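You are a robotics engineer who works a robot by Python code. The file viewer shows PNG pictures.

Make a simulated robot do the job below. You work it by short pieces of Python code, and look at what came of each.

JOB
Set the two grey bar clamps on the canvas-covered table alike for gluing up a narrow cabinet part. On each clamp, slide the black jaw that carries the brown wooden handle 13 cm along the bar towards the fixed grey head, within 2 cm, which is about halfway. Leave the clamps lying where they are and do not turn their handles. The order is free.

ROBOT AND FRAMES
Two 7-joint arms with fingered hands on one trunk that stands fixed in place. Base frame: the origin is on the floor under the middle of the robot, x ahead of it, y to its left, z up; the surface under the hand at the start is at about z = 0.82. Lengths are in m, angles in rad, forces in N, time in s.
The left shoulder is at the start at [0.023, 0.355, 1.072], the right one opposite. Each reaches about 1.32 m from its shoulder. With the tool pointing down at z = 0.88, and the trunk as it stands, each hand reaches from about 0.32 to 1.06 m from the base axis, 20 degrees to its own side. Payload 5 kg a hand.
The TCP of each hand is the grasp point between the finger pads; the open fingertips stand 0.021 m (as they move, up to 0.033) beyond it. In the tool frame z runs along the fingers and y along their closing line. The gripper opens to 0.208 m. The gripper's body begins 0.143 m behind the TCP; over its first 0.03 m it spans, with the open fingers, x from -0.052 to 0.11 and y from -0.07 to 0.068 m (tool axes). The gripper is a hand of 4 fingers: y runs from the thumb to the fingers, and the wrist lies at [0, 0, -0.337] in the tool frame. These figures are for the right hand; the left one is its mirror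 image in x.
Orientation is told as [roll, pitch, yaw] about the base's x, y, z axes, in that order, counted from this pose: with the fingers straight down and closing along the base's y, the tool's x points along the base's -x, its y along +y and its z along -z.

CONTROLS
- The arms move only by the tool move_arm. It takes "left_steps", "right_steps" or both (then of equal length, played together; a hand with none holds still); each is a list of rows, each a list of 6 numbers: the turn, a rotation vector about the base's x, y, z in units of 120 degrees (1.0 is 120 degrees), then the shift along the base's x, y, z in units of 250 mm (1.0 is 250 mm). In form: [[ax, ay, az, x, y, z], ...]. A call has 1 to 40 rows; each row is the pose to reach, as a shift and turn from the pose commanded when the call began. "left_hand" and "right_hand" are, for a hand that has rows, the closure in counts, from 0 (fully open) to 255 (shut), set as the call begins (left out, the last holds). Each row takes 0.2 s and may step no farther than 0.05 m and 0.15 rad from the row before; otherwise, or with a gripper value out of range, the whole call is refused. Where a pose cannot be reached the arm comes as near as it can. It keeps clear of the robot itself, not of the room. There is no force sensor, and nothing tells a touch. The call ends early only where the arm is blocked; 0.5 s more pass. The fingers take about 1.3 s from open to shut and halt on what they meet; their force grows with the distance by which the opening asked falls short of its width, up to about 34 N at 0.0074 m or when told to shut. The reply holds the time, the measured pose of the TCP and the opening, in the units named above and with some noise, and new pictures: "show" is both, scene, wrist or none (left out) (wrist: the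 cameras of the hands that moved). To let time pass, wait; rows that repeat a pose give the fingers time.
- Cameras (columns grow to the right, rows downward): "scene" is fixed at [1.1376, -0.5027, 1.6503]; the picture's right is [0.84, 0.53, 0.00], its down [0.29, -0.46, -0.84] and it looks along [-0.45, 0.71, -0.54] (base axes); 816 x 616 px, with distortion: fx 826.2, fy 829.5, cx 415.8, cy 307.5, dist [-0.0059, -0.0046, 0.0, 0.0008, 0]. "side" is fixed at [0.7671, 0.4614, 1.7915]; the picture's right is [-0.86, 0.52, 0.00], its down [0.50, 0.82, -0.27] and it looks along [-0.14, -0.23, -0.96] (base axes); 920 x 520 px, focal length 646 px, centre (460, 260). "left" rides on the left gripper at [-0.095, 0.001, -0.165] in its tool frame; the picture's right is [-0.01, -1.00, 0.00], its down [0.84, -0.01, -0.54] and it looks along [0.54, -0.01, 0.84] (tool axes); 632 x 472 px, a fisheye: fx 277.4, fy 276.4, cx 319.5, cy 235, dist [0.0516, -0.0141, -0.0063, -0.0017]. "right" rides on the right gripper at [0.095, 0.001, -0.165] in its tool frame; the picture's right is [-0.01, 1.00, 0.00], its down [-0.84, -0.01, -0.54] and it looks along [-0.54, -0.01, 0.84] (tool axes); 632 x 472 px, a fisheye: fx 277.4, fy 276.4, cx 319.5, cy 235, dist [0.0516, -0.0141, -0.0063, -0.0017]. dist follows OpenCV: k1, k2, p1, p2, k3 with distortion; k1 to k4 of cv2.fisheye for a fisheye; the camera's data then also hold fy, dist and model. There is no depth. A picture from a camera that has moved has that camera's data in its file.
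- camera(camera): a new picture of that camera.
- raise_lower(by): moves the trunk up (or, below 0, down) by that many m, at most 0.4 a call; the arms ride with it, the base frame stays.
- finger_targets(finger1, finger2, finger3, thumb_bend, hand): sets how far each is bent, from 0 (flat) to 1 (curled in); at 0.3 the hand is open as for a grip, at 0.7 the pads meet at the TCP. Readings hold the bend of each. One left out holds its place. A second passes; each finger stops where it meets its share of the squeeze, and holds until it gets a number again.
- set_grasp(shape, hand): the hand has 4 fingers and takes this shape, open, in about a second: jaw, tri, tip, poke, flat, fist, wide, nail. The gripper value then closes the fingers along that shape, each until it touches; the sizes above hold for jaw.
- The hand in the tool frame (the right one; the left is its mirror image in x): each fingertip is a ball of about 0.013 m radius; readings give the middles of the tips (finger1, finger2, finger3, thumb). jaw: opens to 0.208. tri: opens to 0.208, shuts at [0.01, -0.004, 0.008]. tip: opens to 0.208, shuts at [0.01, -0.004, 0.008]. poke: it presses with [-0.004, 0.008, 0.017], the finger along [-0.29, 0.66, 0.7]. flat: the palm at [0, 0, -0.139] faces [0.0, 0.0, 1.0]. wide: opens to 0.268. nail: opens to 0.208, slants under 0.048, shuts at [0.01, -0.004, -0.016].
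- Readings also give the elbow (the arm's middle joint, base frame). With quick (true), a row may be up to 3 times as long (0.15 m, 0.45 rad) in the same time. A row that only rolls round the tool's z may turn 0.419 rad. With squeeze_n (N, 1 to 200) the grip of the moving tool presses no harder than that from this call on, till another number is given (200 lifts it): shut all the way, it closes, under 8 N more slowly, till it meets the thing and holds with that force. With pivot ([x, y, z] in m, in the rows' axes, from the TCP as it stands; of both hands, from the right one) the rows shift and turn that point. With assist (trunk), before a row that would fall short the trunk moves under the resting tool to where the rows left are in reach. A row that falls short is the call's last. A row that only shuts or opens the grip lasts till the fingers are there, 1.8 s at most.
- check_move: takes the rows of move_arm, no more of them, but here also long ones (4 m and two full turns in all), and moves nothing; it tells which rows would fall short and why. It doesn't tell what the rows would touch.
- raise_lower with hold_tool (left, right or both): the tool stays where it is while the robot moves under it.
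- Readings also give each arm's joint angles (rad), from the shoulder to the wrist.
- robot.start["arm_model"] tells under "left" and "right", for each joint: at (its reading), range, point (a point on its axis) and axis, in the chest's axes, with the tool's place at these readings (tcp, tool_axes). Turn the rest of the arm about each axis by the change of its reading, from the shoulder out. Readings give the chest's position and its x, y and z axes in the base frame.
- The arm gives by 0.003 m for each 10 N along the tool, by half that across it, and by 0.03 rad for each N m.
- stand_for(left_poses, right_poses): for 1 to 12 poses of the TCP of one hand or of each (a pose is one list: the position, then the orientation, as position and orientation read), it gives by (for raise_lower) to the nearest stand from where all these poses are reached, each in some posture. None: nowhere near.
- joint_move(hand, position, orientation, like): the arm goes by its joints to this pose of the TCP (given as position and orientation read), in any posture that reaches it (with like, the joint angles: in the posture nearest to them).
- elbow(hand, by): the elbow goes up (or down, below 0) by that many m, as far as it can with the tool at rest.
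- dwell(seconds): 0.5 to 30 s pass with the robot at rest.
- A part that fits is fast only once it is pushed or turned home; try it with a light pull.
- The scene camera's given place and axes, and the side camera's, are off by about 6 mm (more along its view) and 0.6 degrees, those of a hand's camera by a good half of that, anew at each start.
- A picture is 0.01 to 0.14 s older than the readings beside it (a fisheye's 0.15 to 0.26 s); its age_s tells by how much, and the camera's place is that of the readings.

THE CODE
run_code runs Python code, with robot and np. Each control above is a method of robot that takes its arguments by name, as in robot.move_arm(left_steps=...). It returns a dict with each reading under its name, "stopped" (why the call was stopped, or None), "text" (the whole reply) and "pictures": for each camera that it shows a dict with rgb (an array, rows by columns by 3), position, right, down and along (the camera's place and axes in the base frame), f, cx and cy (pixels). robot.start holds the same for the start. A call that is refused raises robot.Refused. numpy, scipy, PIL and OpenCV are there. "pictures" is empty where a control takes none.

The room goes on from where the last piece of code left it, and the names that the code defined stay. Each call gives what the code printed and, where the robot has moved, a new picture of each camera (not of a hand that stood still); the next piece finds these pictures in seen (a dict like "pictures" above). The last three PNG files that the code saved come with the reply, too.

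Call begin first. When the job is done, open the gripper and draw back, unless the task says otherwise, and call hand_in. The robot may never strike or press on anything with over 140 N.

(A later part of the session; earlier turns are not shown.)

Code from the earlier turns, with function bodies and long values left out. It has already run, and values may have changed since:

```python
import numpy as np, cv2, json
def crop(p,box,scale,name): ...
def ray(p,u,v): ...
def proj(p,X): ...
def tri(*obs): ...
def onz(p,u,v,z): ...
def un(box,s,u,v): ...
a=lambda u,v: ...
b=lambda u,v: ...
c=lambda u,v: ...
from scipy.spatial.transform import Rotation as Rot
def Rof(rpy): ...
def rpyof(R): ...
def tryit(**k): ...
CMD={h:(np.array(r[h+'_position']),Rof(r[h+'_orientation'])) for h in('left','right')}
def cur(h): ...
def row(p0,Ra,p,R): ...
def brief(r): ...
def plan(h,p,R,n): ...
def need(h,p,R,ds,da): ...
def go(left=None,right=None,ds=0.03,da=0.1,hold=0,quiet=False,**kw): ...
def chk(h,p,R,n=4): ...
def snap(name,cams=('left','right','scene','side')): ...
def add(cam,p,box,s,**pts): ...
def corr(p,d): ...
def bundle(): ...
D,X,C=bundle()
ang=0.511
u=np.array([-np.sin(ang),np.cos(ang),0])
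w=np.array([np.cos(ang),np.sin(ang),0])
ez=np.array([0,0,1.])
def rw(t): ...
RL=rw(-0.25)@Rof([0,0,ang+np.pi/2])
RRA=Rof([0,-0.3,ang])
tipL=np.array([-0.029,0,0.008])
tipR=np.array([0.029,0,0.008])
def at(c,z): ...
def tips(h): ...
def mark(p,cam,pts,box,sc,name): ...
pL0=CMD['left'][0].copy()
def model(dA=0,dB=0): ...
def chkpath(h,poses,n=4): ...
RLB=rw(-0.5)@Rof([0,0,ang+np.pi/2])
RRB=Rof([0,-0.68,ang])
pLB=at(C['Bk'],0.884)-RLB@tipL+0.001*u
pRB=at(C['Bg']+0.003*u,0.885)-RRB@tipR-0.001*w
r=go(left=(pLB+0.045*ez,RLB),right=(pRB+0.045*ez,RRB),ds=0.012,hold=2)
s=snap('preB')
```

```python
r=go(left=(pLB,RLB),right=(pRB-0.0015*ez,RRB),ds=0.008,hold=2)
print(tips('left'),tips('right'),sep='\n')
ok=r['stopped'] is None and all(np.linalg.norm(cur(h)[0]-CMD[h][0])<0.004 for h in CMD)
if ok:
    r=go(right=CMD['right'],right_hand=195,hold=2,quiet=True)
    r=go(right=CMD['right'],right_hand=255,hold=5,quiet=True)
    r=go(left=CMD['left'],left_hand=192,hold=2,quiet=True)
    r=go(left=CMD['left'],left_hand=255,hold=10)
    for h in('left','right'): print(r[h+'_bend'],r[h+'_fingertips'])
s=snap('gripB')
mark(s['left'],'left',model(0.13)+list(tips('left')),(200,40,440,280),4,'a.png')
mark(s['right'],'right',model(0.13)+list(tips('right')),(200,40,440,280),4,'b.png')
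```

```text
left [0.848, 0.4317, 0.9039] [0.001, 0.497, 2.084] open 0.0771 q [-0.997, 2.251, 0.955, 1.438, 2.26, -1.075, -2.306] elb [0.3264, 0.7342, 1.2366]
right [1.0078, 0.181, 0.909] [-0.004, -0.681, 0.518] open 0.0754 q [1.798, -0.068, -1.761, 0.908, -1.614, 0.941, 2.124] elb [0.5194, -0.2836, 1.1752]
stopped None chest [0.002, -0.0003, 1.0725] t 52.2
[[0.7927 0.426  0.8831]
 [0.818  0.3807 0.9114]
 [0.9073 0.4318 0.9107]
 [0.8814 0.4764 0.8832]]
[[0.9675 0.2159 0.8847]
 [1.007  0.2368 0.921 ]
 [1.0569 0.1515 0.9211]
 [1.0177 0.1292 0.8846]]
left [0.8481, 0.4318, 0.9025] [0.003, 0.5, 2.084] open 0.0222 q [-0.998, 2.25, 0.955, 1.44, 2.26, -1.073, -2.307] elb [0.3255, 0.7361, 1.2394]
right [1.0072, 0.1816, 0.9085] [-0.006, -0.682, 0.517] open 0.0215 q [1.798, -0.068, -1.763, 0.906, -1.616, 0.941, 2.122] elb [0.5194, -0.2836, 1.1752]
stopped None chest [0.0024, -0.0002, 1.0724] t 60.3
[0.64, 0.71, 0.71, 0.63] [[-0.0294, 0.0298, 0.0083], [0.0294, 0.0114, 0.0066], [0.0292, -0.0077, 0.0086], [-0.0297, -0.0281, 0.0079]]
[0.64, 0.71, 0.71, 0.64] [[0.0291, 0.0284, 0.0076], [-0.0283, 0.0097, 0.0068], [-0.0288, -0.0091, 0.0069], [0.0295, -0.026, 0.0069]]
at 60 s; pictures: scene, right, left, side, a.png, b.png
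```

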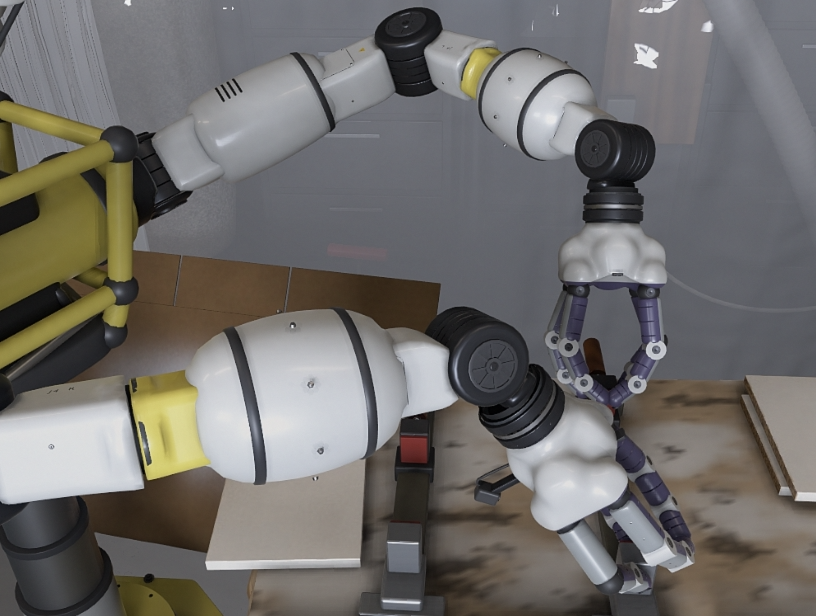

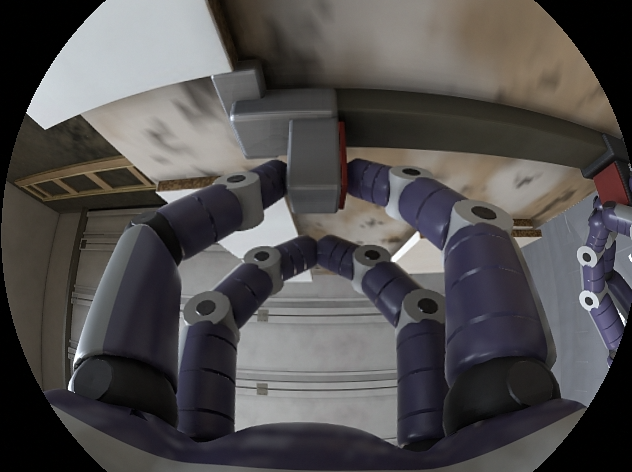

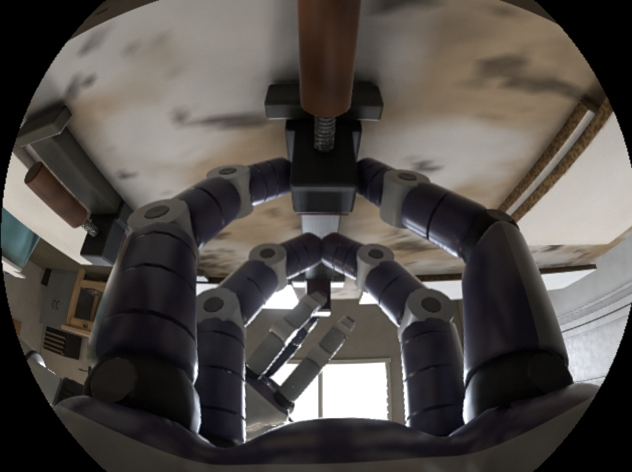

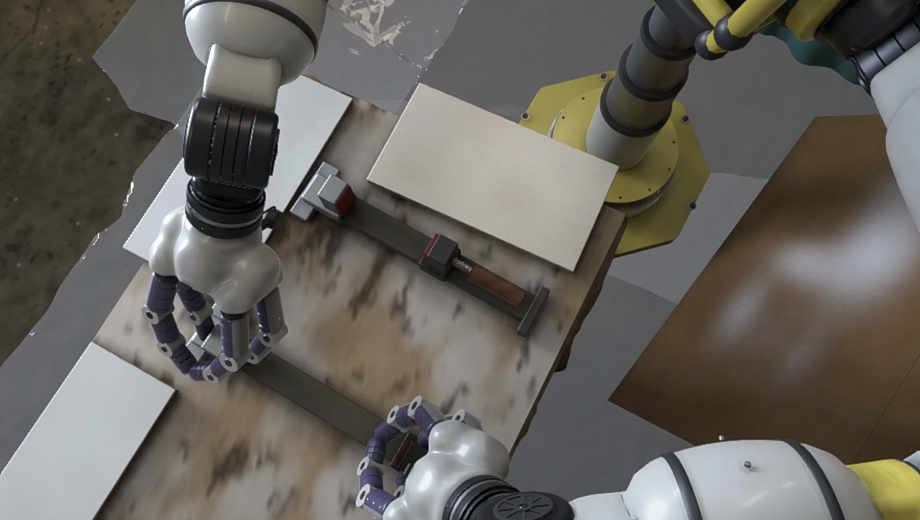

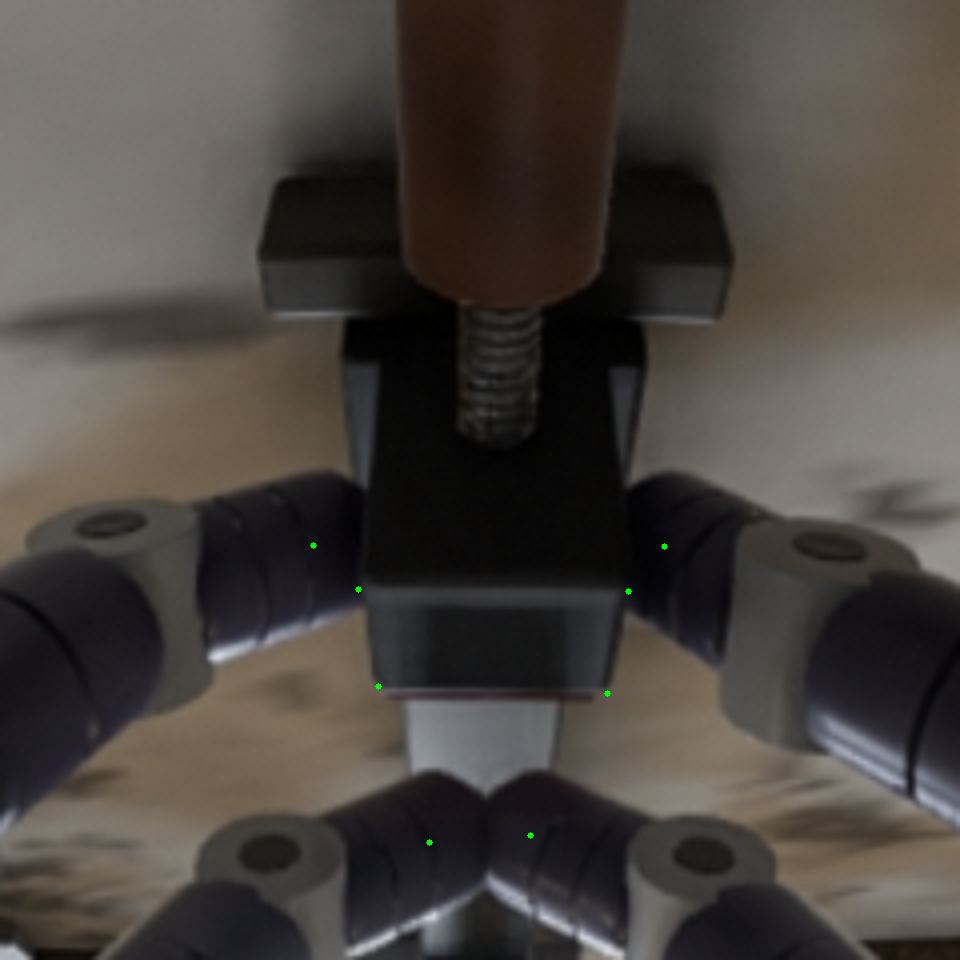

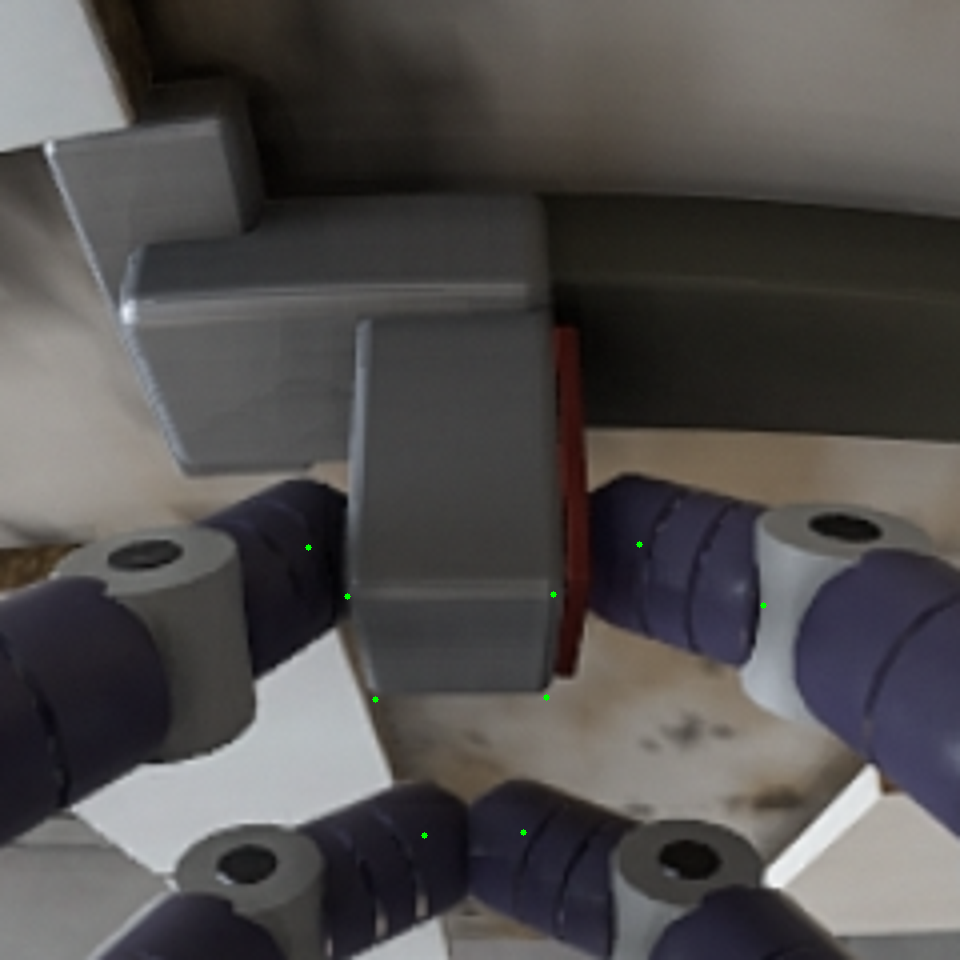

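```python
pL1=CMD['left'][0].copy(); m0=cur('left')[0].copy()
chkpath('left',[(pL1-0.133*u,RLB)],8)
r=go(left=(pL1-0.03*u,RLB),ds=0.004,hold=2)
tr=-(cur('left')[0]-m0)@u; print('travel',tr)
s=snap('slB1')
mark(s['left'],'left',model(0.13,tr),(200,40,440,280),4,'a.png')
mark(s['right'],'right',model(0.13,tr),(200,40,632,280),3,'b.png')
```

```text
left every row is in reach
left [0.8612, 0.4091, 0.9036] [-0.001, 0.495, 2.084] open 0.0221 q [-1.016, 2.299, 0.965, 1.414, 2.267, -1.065, -2.29] elb [0.3458, 0.7178, 1.2427]
right [1.0074, 0.1816, 0.9085] [-0.006, -0.678, 0.516] open 0.0215 q [1.796, -0.07, -1.761, 0.904, -1.616, 0.941, 2.121] elb [0.5188, -0.2841, 1.1734]
stopped None chest [0.0022, -0.0001, 1.0724] t 62.5
travel 0.026206760484001966
at 63 s; pictures: scene, left, side, a.png, b.png
```

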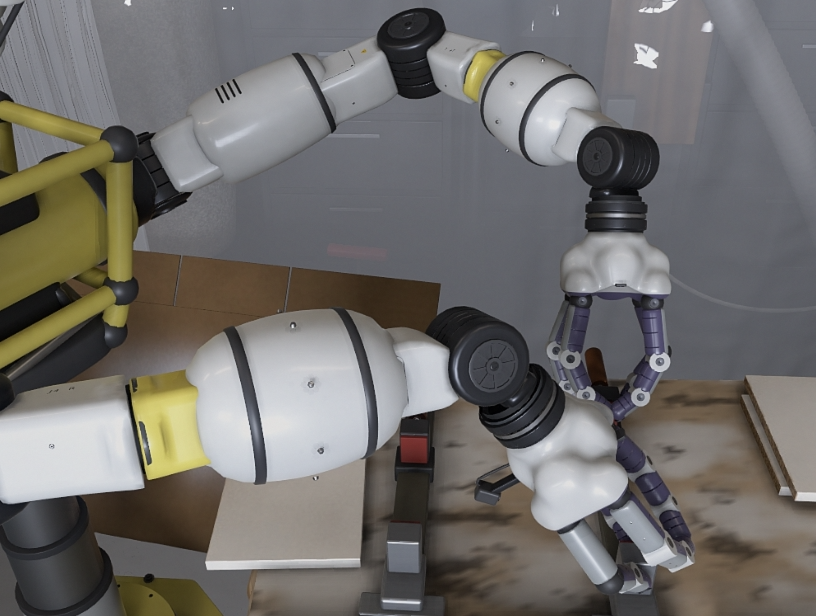

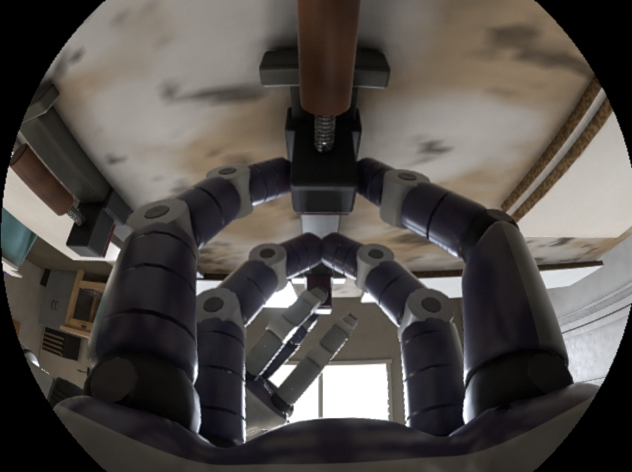

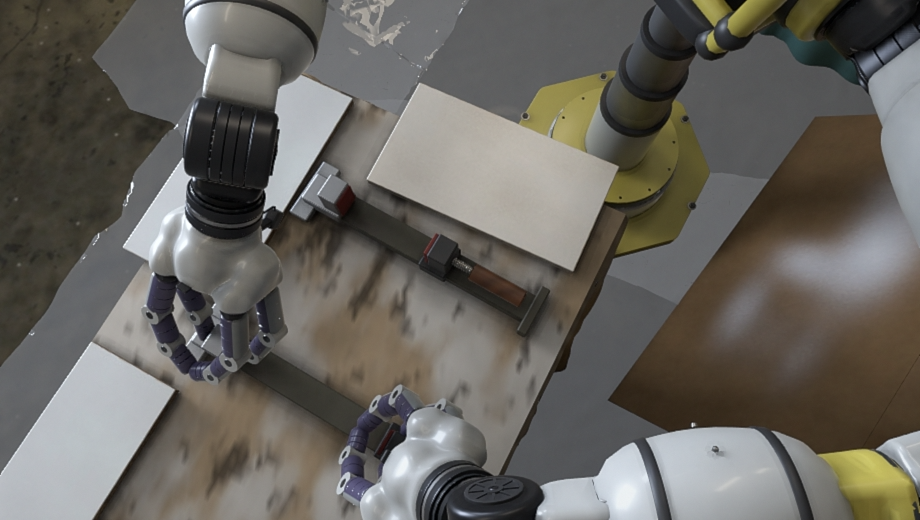

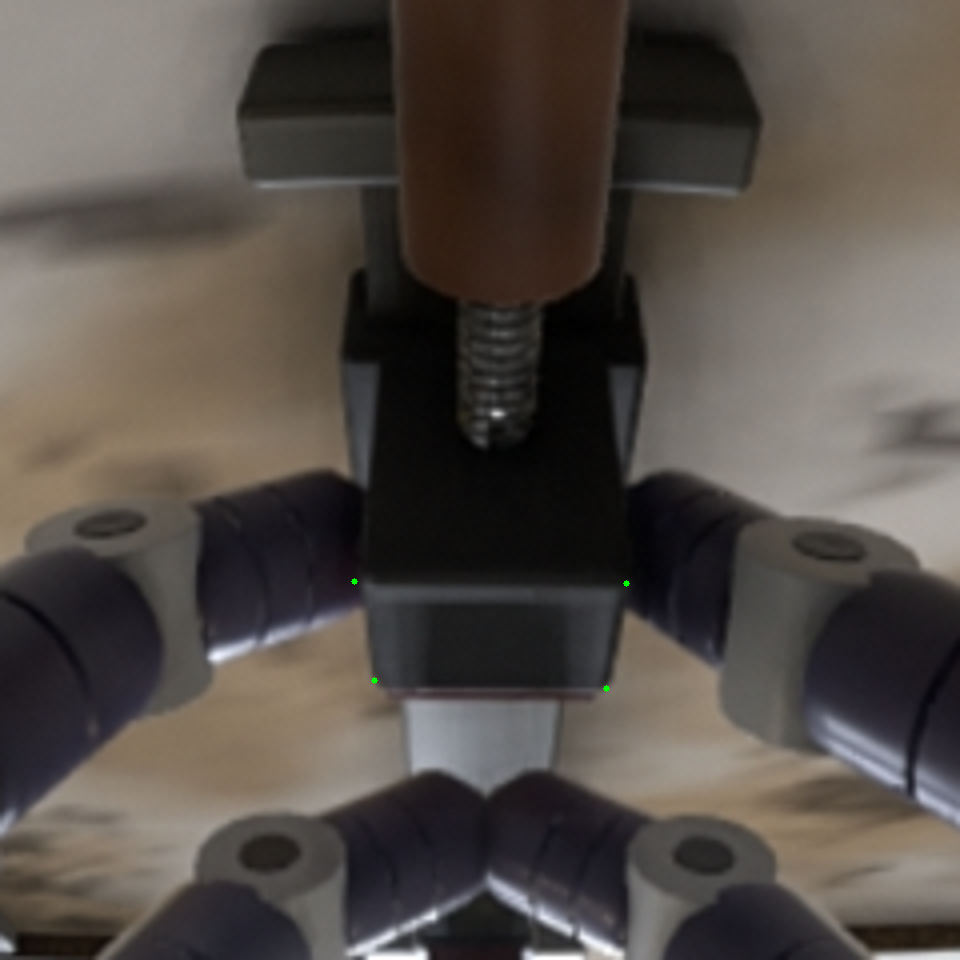

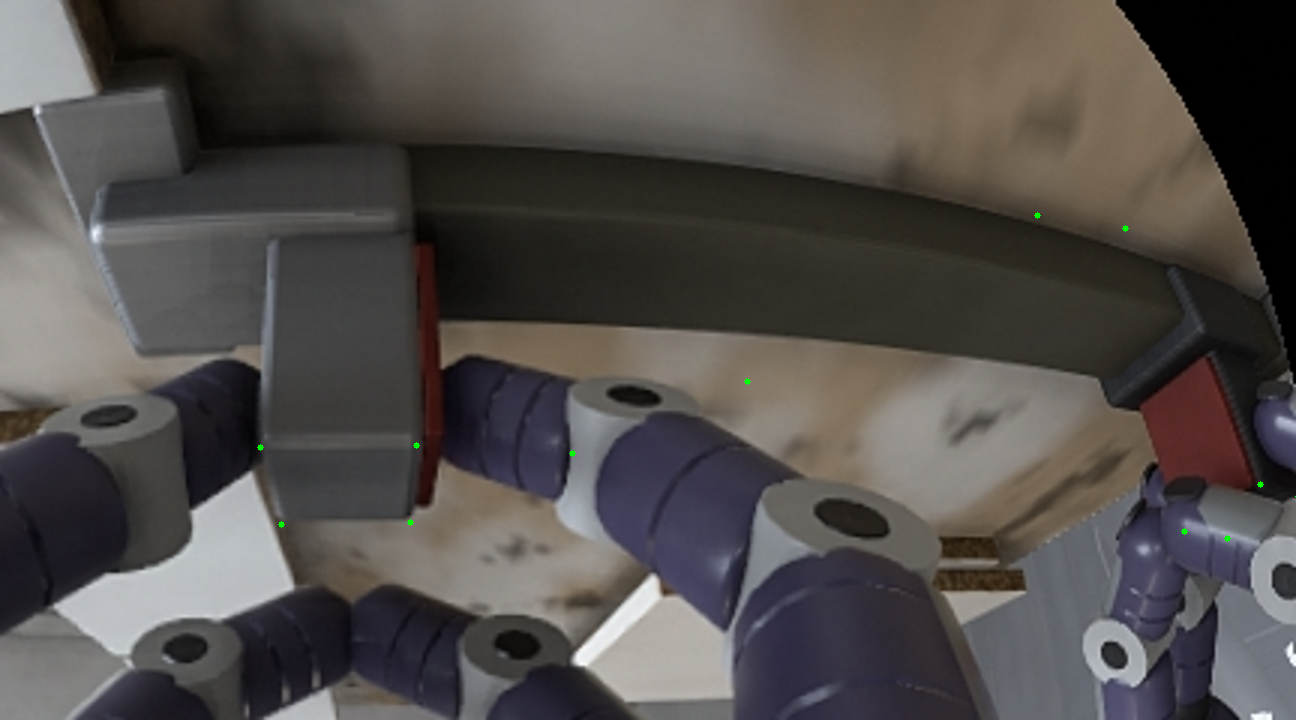

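```python
r=go(left=(pL1-0.10*u,RLB),ds=0.006,hold=2)
tr=-(cur('left')[0]-m0)@u; print('travel',tr,'side',(cur('left')[0]-m0)@w)
if r['stopped'] is None and abs(tr-0.098)<0.005:
    r=go(left=(pL1-(0.10+0.1305-tr)*u,RLB),ds=0.005,hold=2)
tr=-(cur('left')[0]-m0)@u; print('travel',tr,'side',(cur('left')[0]-m0)@w)
s=snap('slB2')
mark(s['left'],'left',model(0.13,.13),(200,0,440,400),2.5,'a.png')
mark(s['right'],'right',model(0.13,.13),(200,40,632,280),3,'b.png')
```

```text
left [0.8957, 0.3463, 0.9026] [-0.001, 0.495, 2.084] open 0.0221 q [-1.061, 2.414, 0.99, 1.34, 2.288, -1.04, -2.253] elb [0.3846, 0.6716, 1.245]
right [1.0076, 0.1815, 0.9086] [-0.008, -0.681, 0.519] open 0.0215 q [1.796, -0.07, -1.761, 0.904, -1.616, 0.941, 2.119] elb [0.5188, -0.2841, 1.1734]
stopped None chest [0.0023, 0.0, 1.0724] t 65.4
travel 0.09785664691088429 side -0.0002943728223386067
left [0.9121, 0.3199, 0.9029] [-0.001, 0.496, 2.083] open 0.0221 q [-1.084, 2.466, 1.005, 1.299, 2.297, -1.031, -2.243] elb [0.4033, 0.6494, 1.2448]
right [1.0076, 0.1815, 0.9086] [-0.008, -0.681, 0.519] open 0.0215 q [1.796, -0.07, -1.761, 0.904, -1.616, 0.941, 2.119] elb [0.5188, -0.2841, 1.1734]
stopped None chest [0.0023, -0.0001, 1.0724] t 67.3
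travel 0.1289046183687023 side 0.001099710516101388
at 67 s; pictures: scene, left, side, a.png, b.png
```

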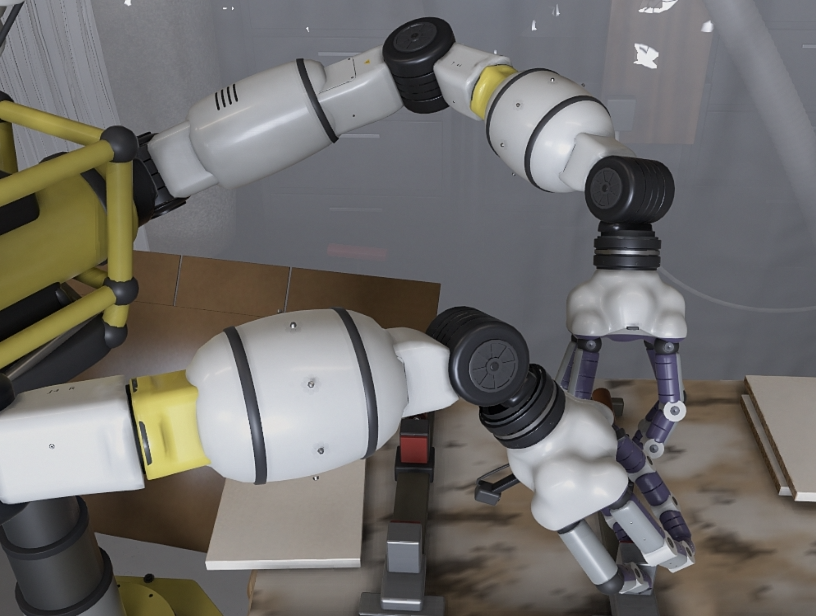

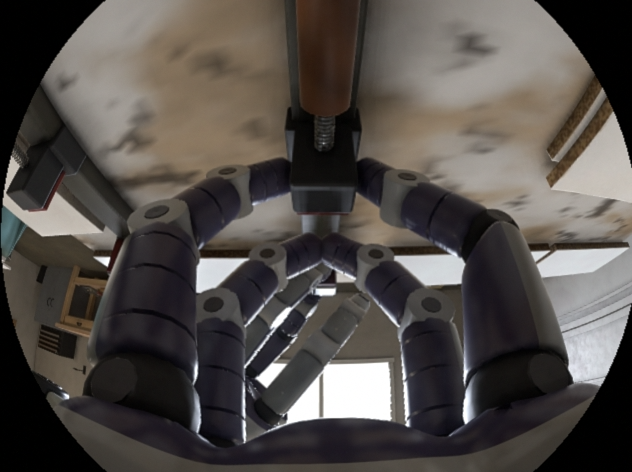

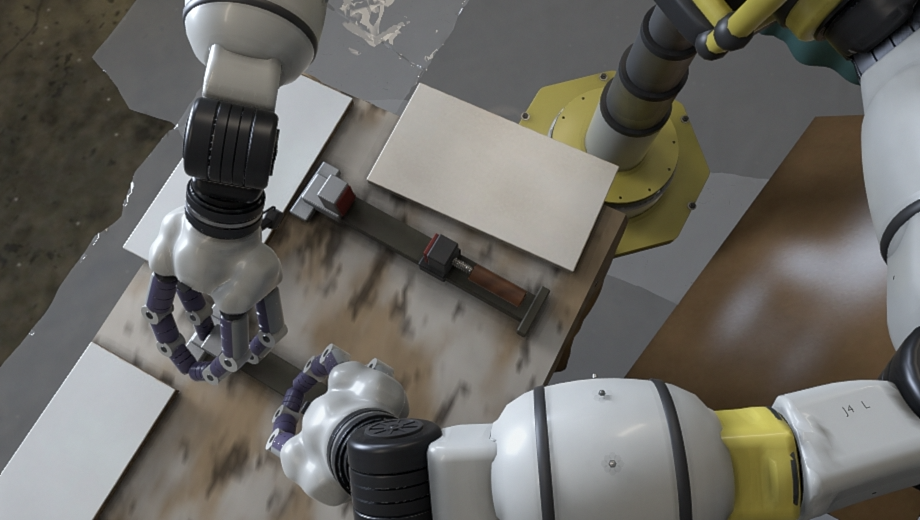

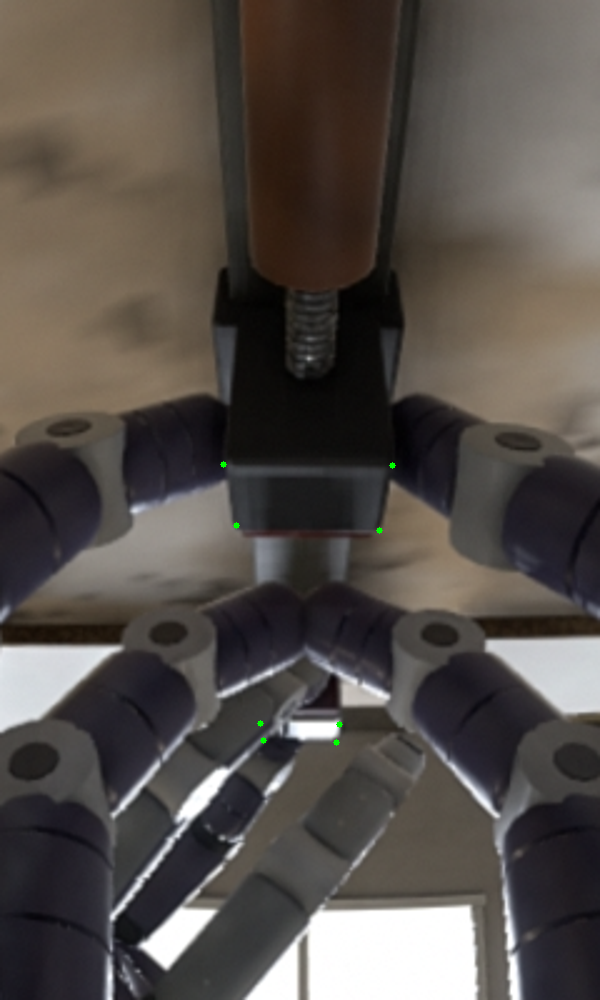

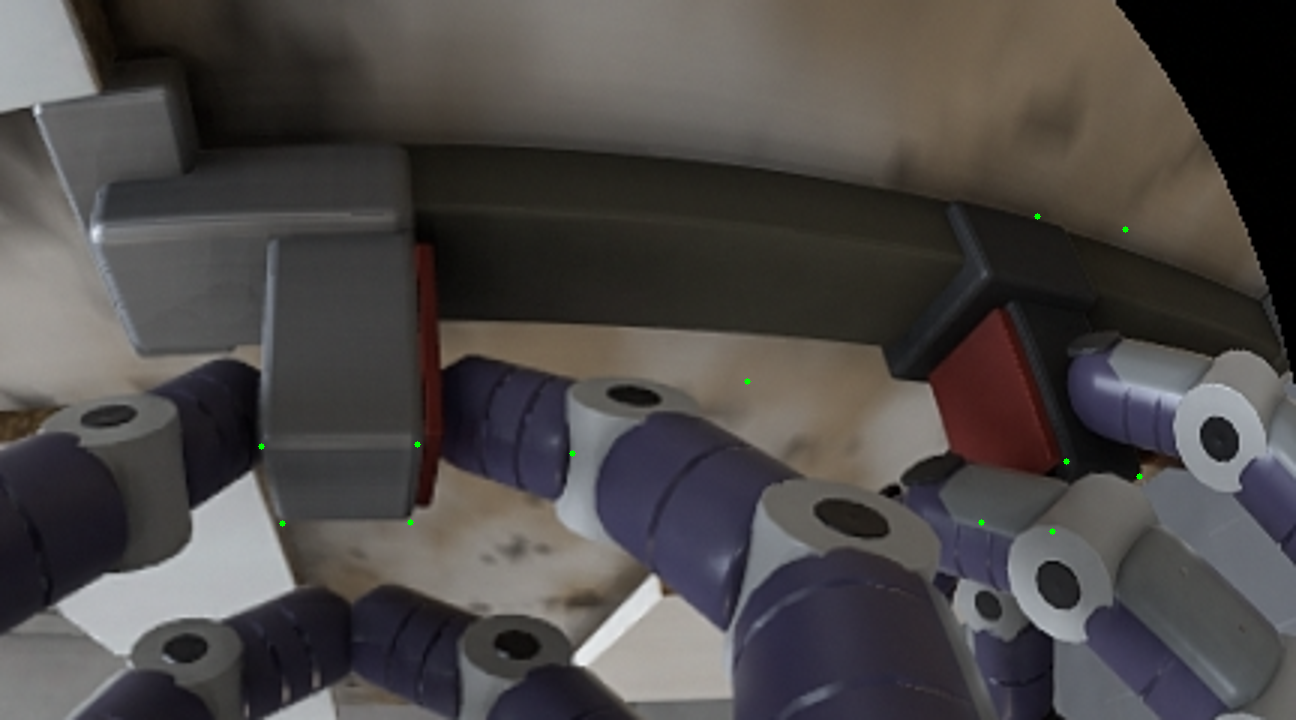

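```python
r=go(left=CMD['left'],left_hand=165,hold=5,quiet=True); print(r['left_opening'])
r=go(right=CMD['right'],right_hand=170,hold=5,quiet=True); print(r['right_opening'])
r=go(left=(CMD['left'][0]+0.06*ez,RLB),right=(CMD['right'][0]+0.06*ez,RRB),ds=0.01,quiet=True)
r=go(left=(CMD['left'][0]+0.07*ez+0.06*u,RLB),right=(CMD['right'][0]+0.07*ez,RRB),ds=0.02,quiet=True)
r=go(left=([0.60,0.70,1.10],RL),right=([0.62,-0.12,1.12],Rof([0,-0.2,0.42])),ds=0.025,da=0.06,hold=2)
r=go(left=CMD['left'],right=CMD['right'],left_hand=0,right_hand=0,hold=5)
s=snap('end')
mark(s['side'],'side',model(0.13,.13),(270,140,630,380),3.5,'a.png')
mark(s['side'],'side',model(0.13,.13),(160,280,520,520),3.5,'b.png')
mark(s['scene'],'scene',model(0.13,.13),(340,310,700,616),3.5,'c.png')
```

```text
0.0733
0.0699
!! right off by [0.0009 0.0011 0.0041]
left [0.6009, 0.6994, 1.0991] [-0.004, 0.253, 2.075] open 0.0733 q [-0.445, 1.906, 0.871, 1.51, 2.059, -1.789, -2.368] elb [0.1321, 0.8259, 1.2384]
right [0.6205, -0.1206, 1.1214] [0.0, -0.199, 0.424] open 0.0699 q [2.213, 0.524, -1.592, 1.742, -1.124, 1.623, 2.4] elb [0.3966, -0.579, 1.3433]
stopped None chest [0.0029, -0.0009, 1.0744] t 81.2
left [0.6008, 0.6995, 1.099] [-0.004, 0.253, 2.075] open 0.2078 q [-0.445, 1.906, 0.871, 1.51, 2.059, -1.789, -2.368] elb [0.1321, 0.8259, 1.2384]
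right [0.6204, -0.1205, 1.1214] [0.0, -0.199, 0.424] open 0.2072 q [2.213, 0.524, -1.592, 1.742, -1.124, 1.623, 2.4] elb [0.3966, -0.579, 1.3433]
stopped None chest [0.0029, -0.0008, 1.0744] t 83.5
at 84 s; pictures: scene, right, left, side, a.png, b.png, c.png
```

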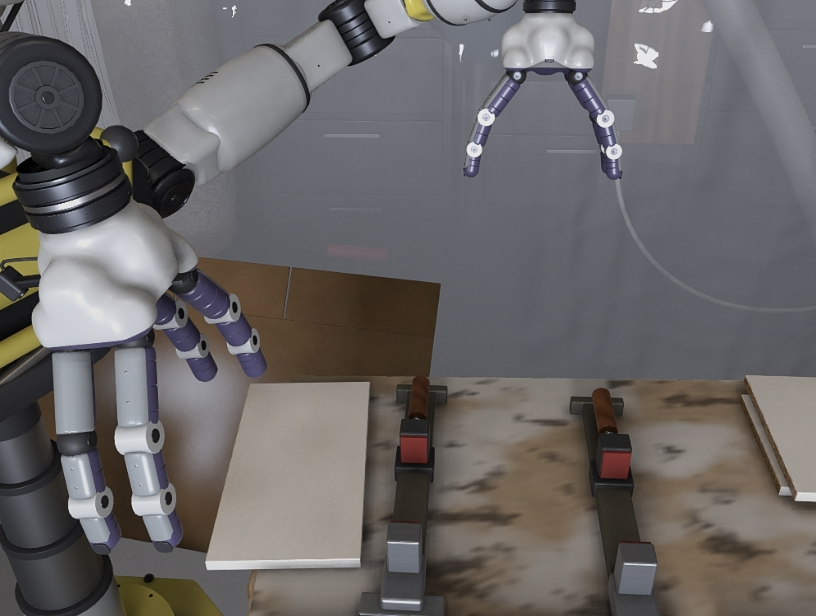

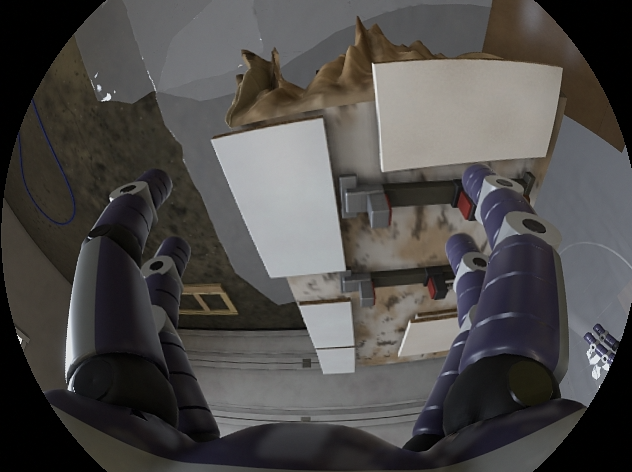

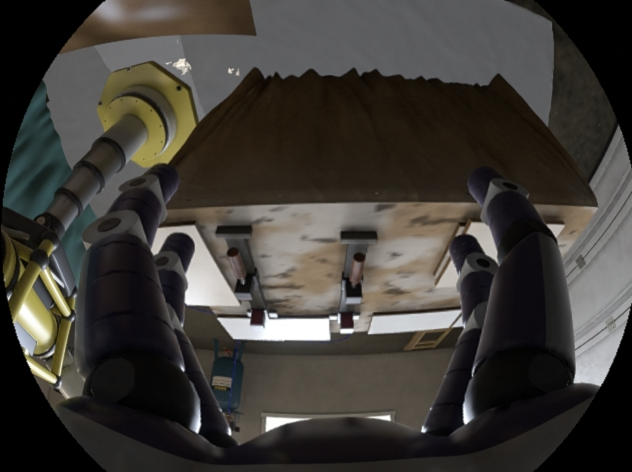

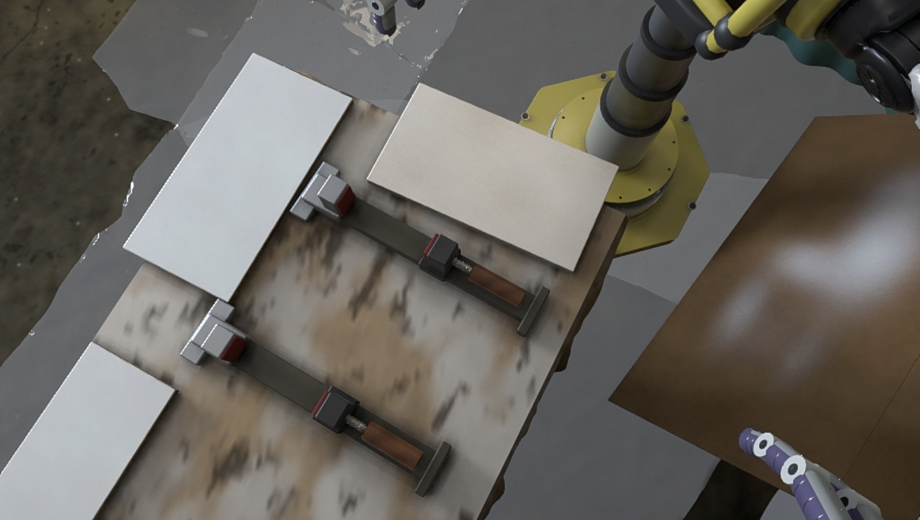

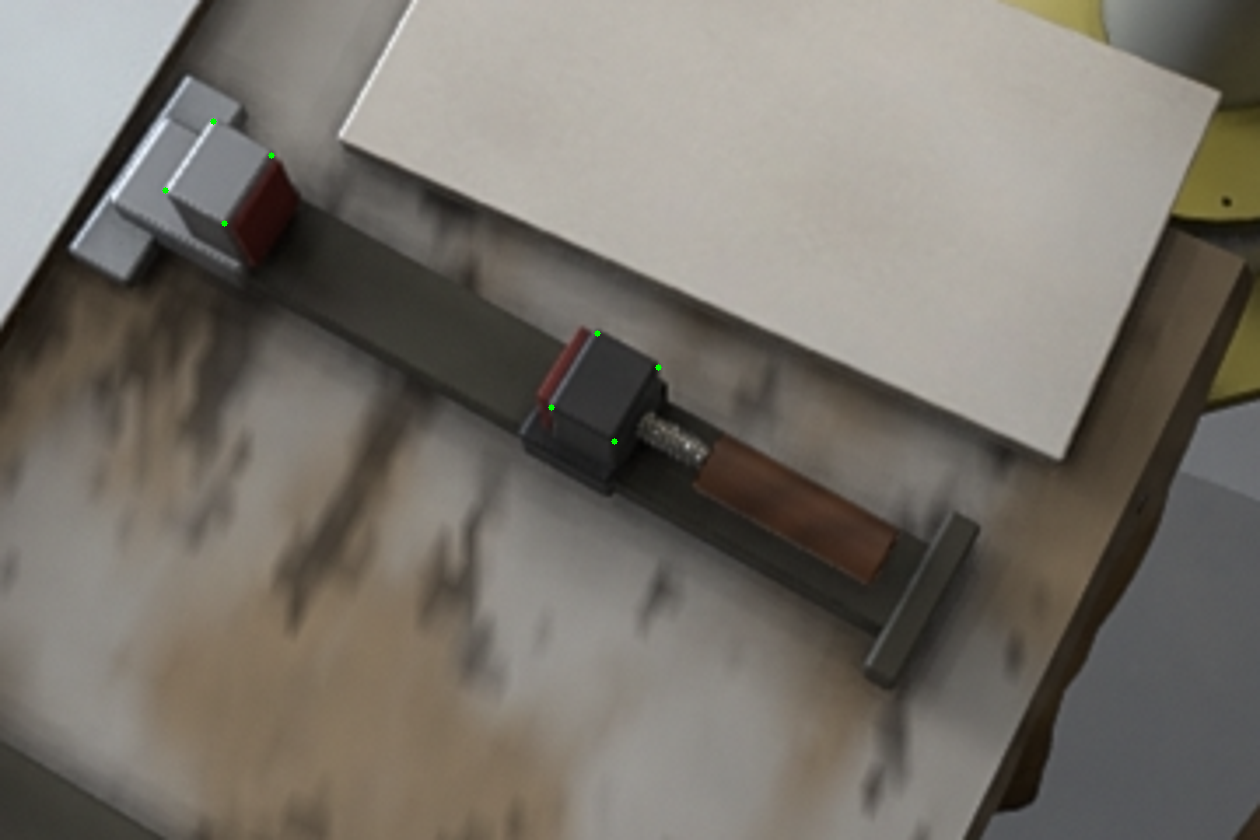

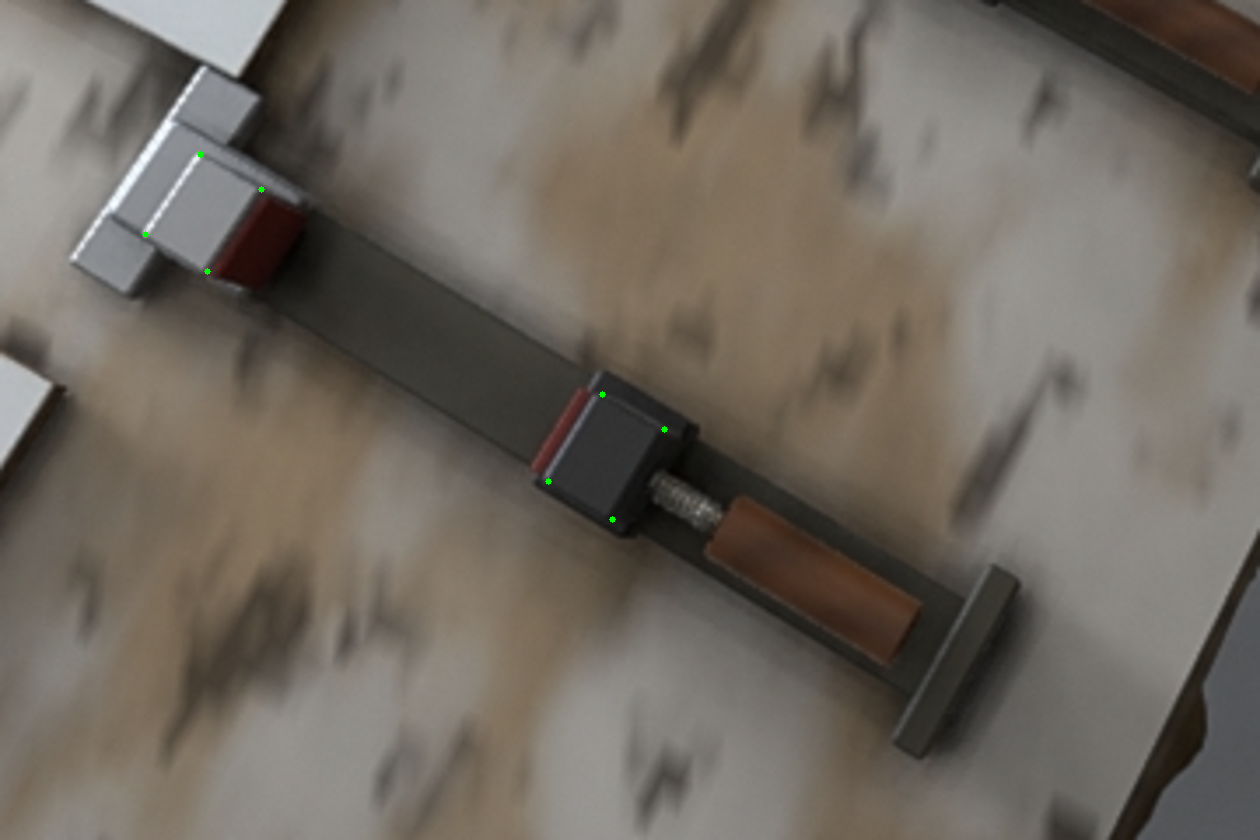

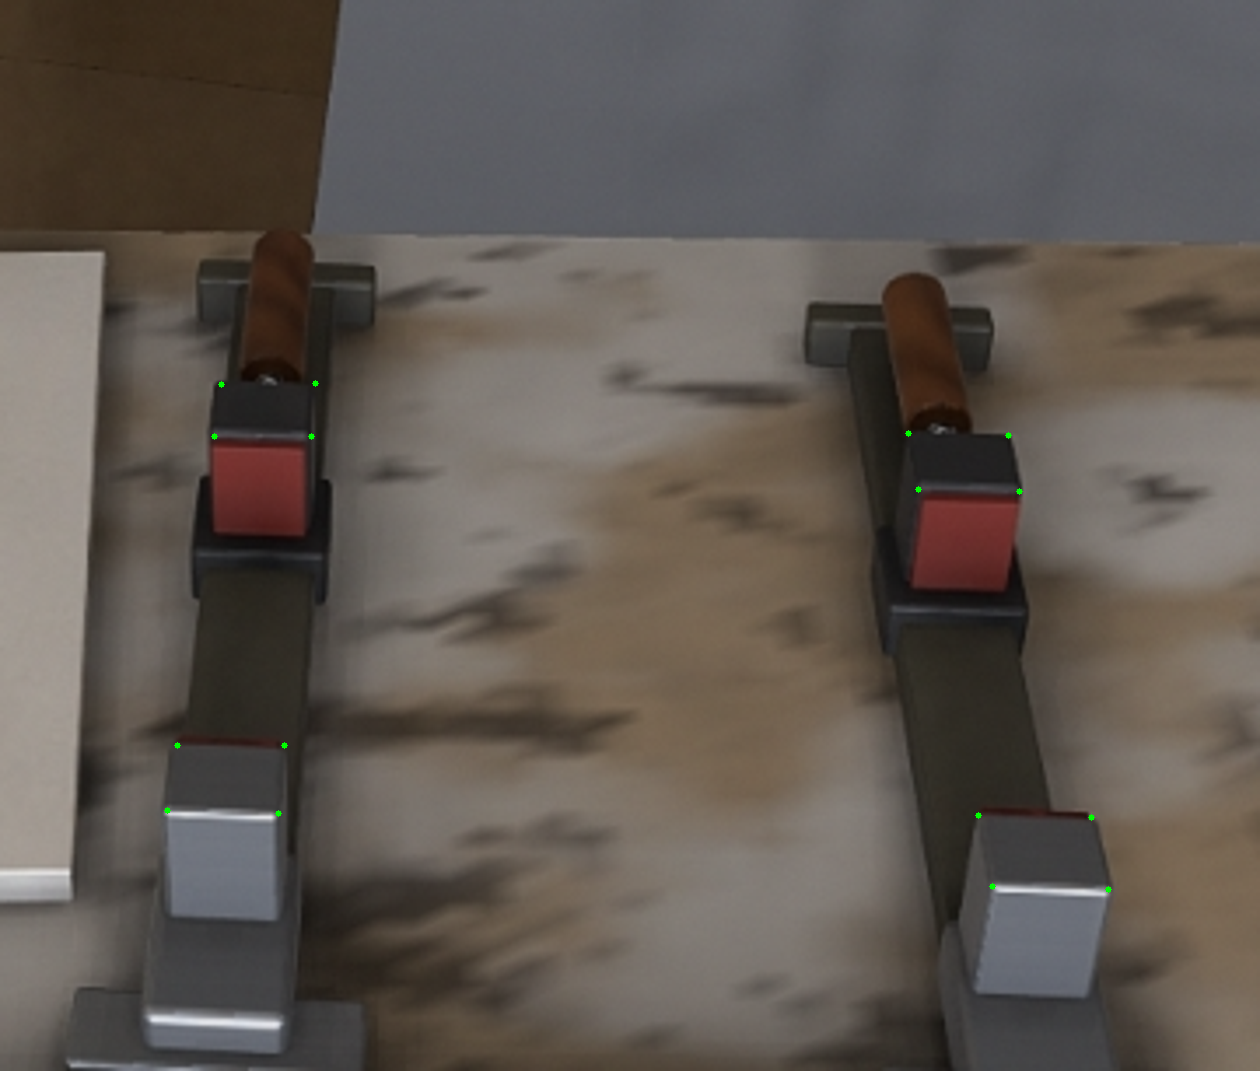

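Request:
hand_in()

```text
Handed in.
```

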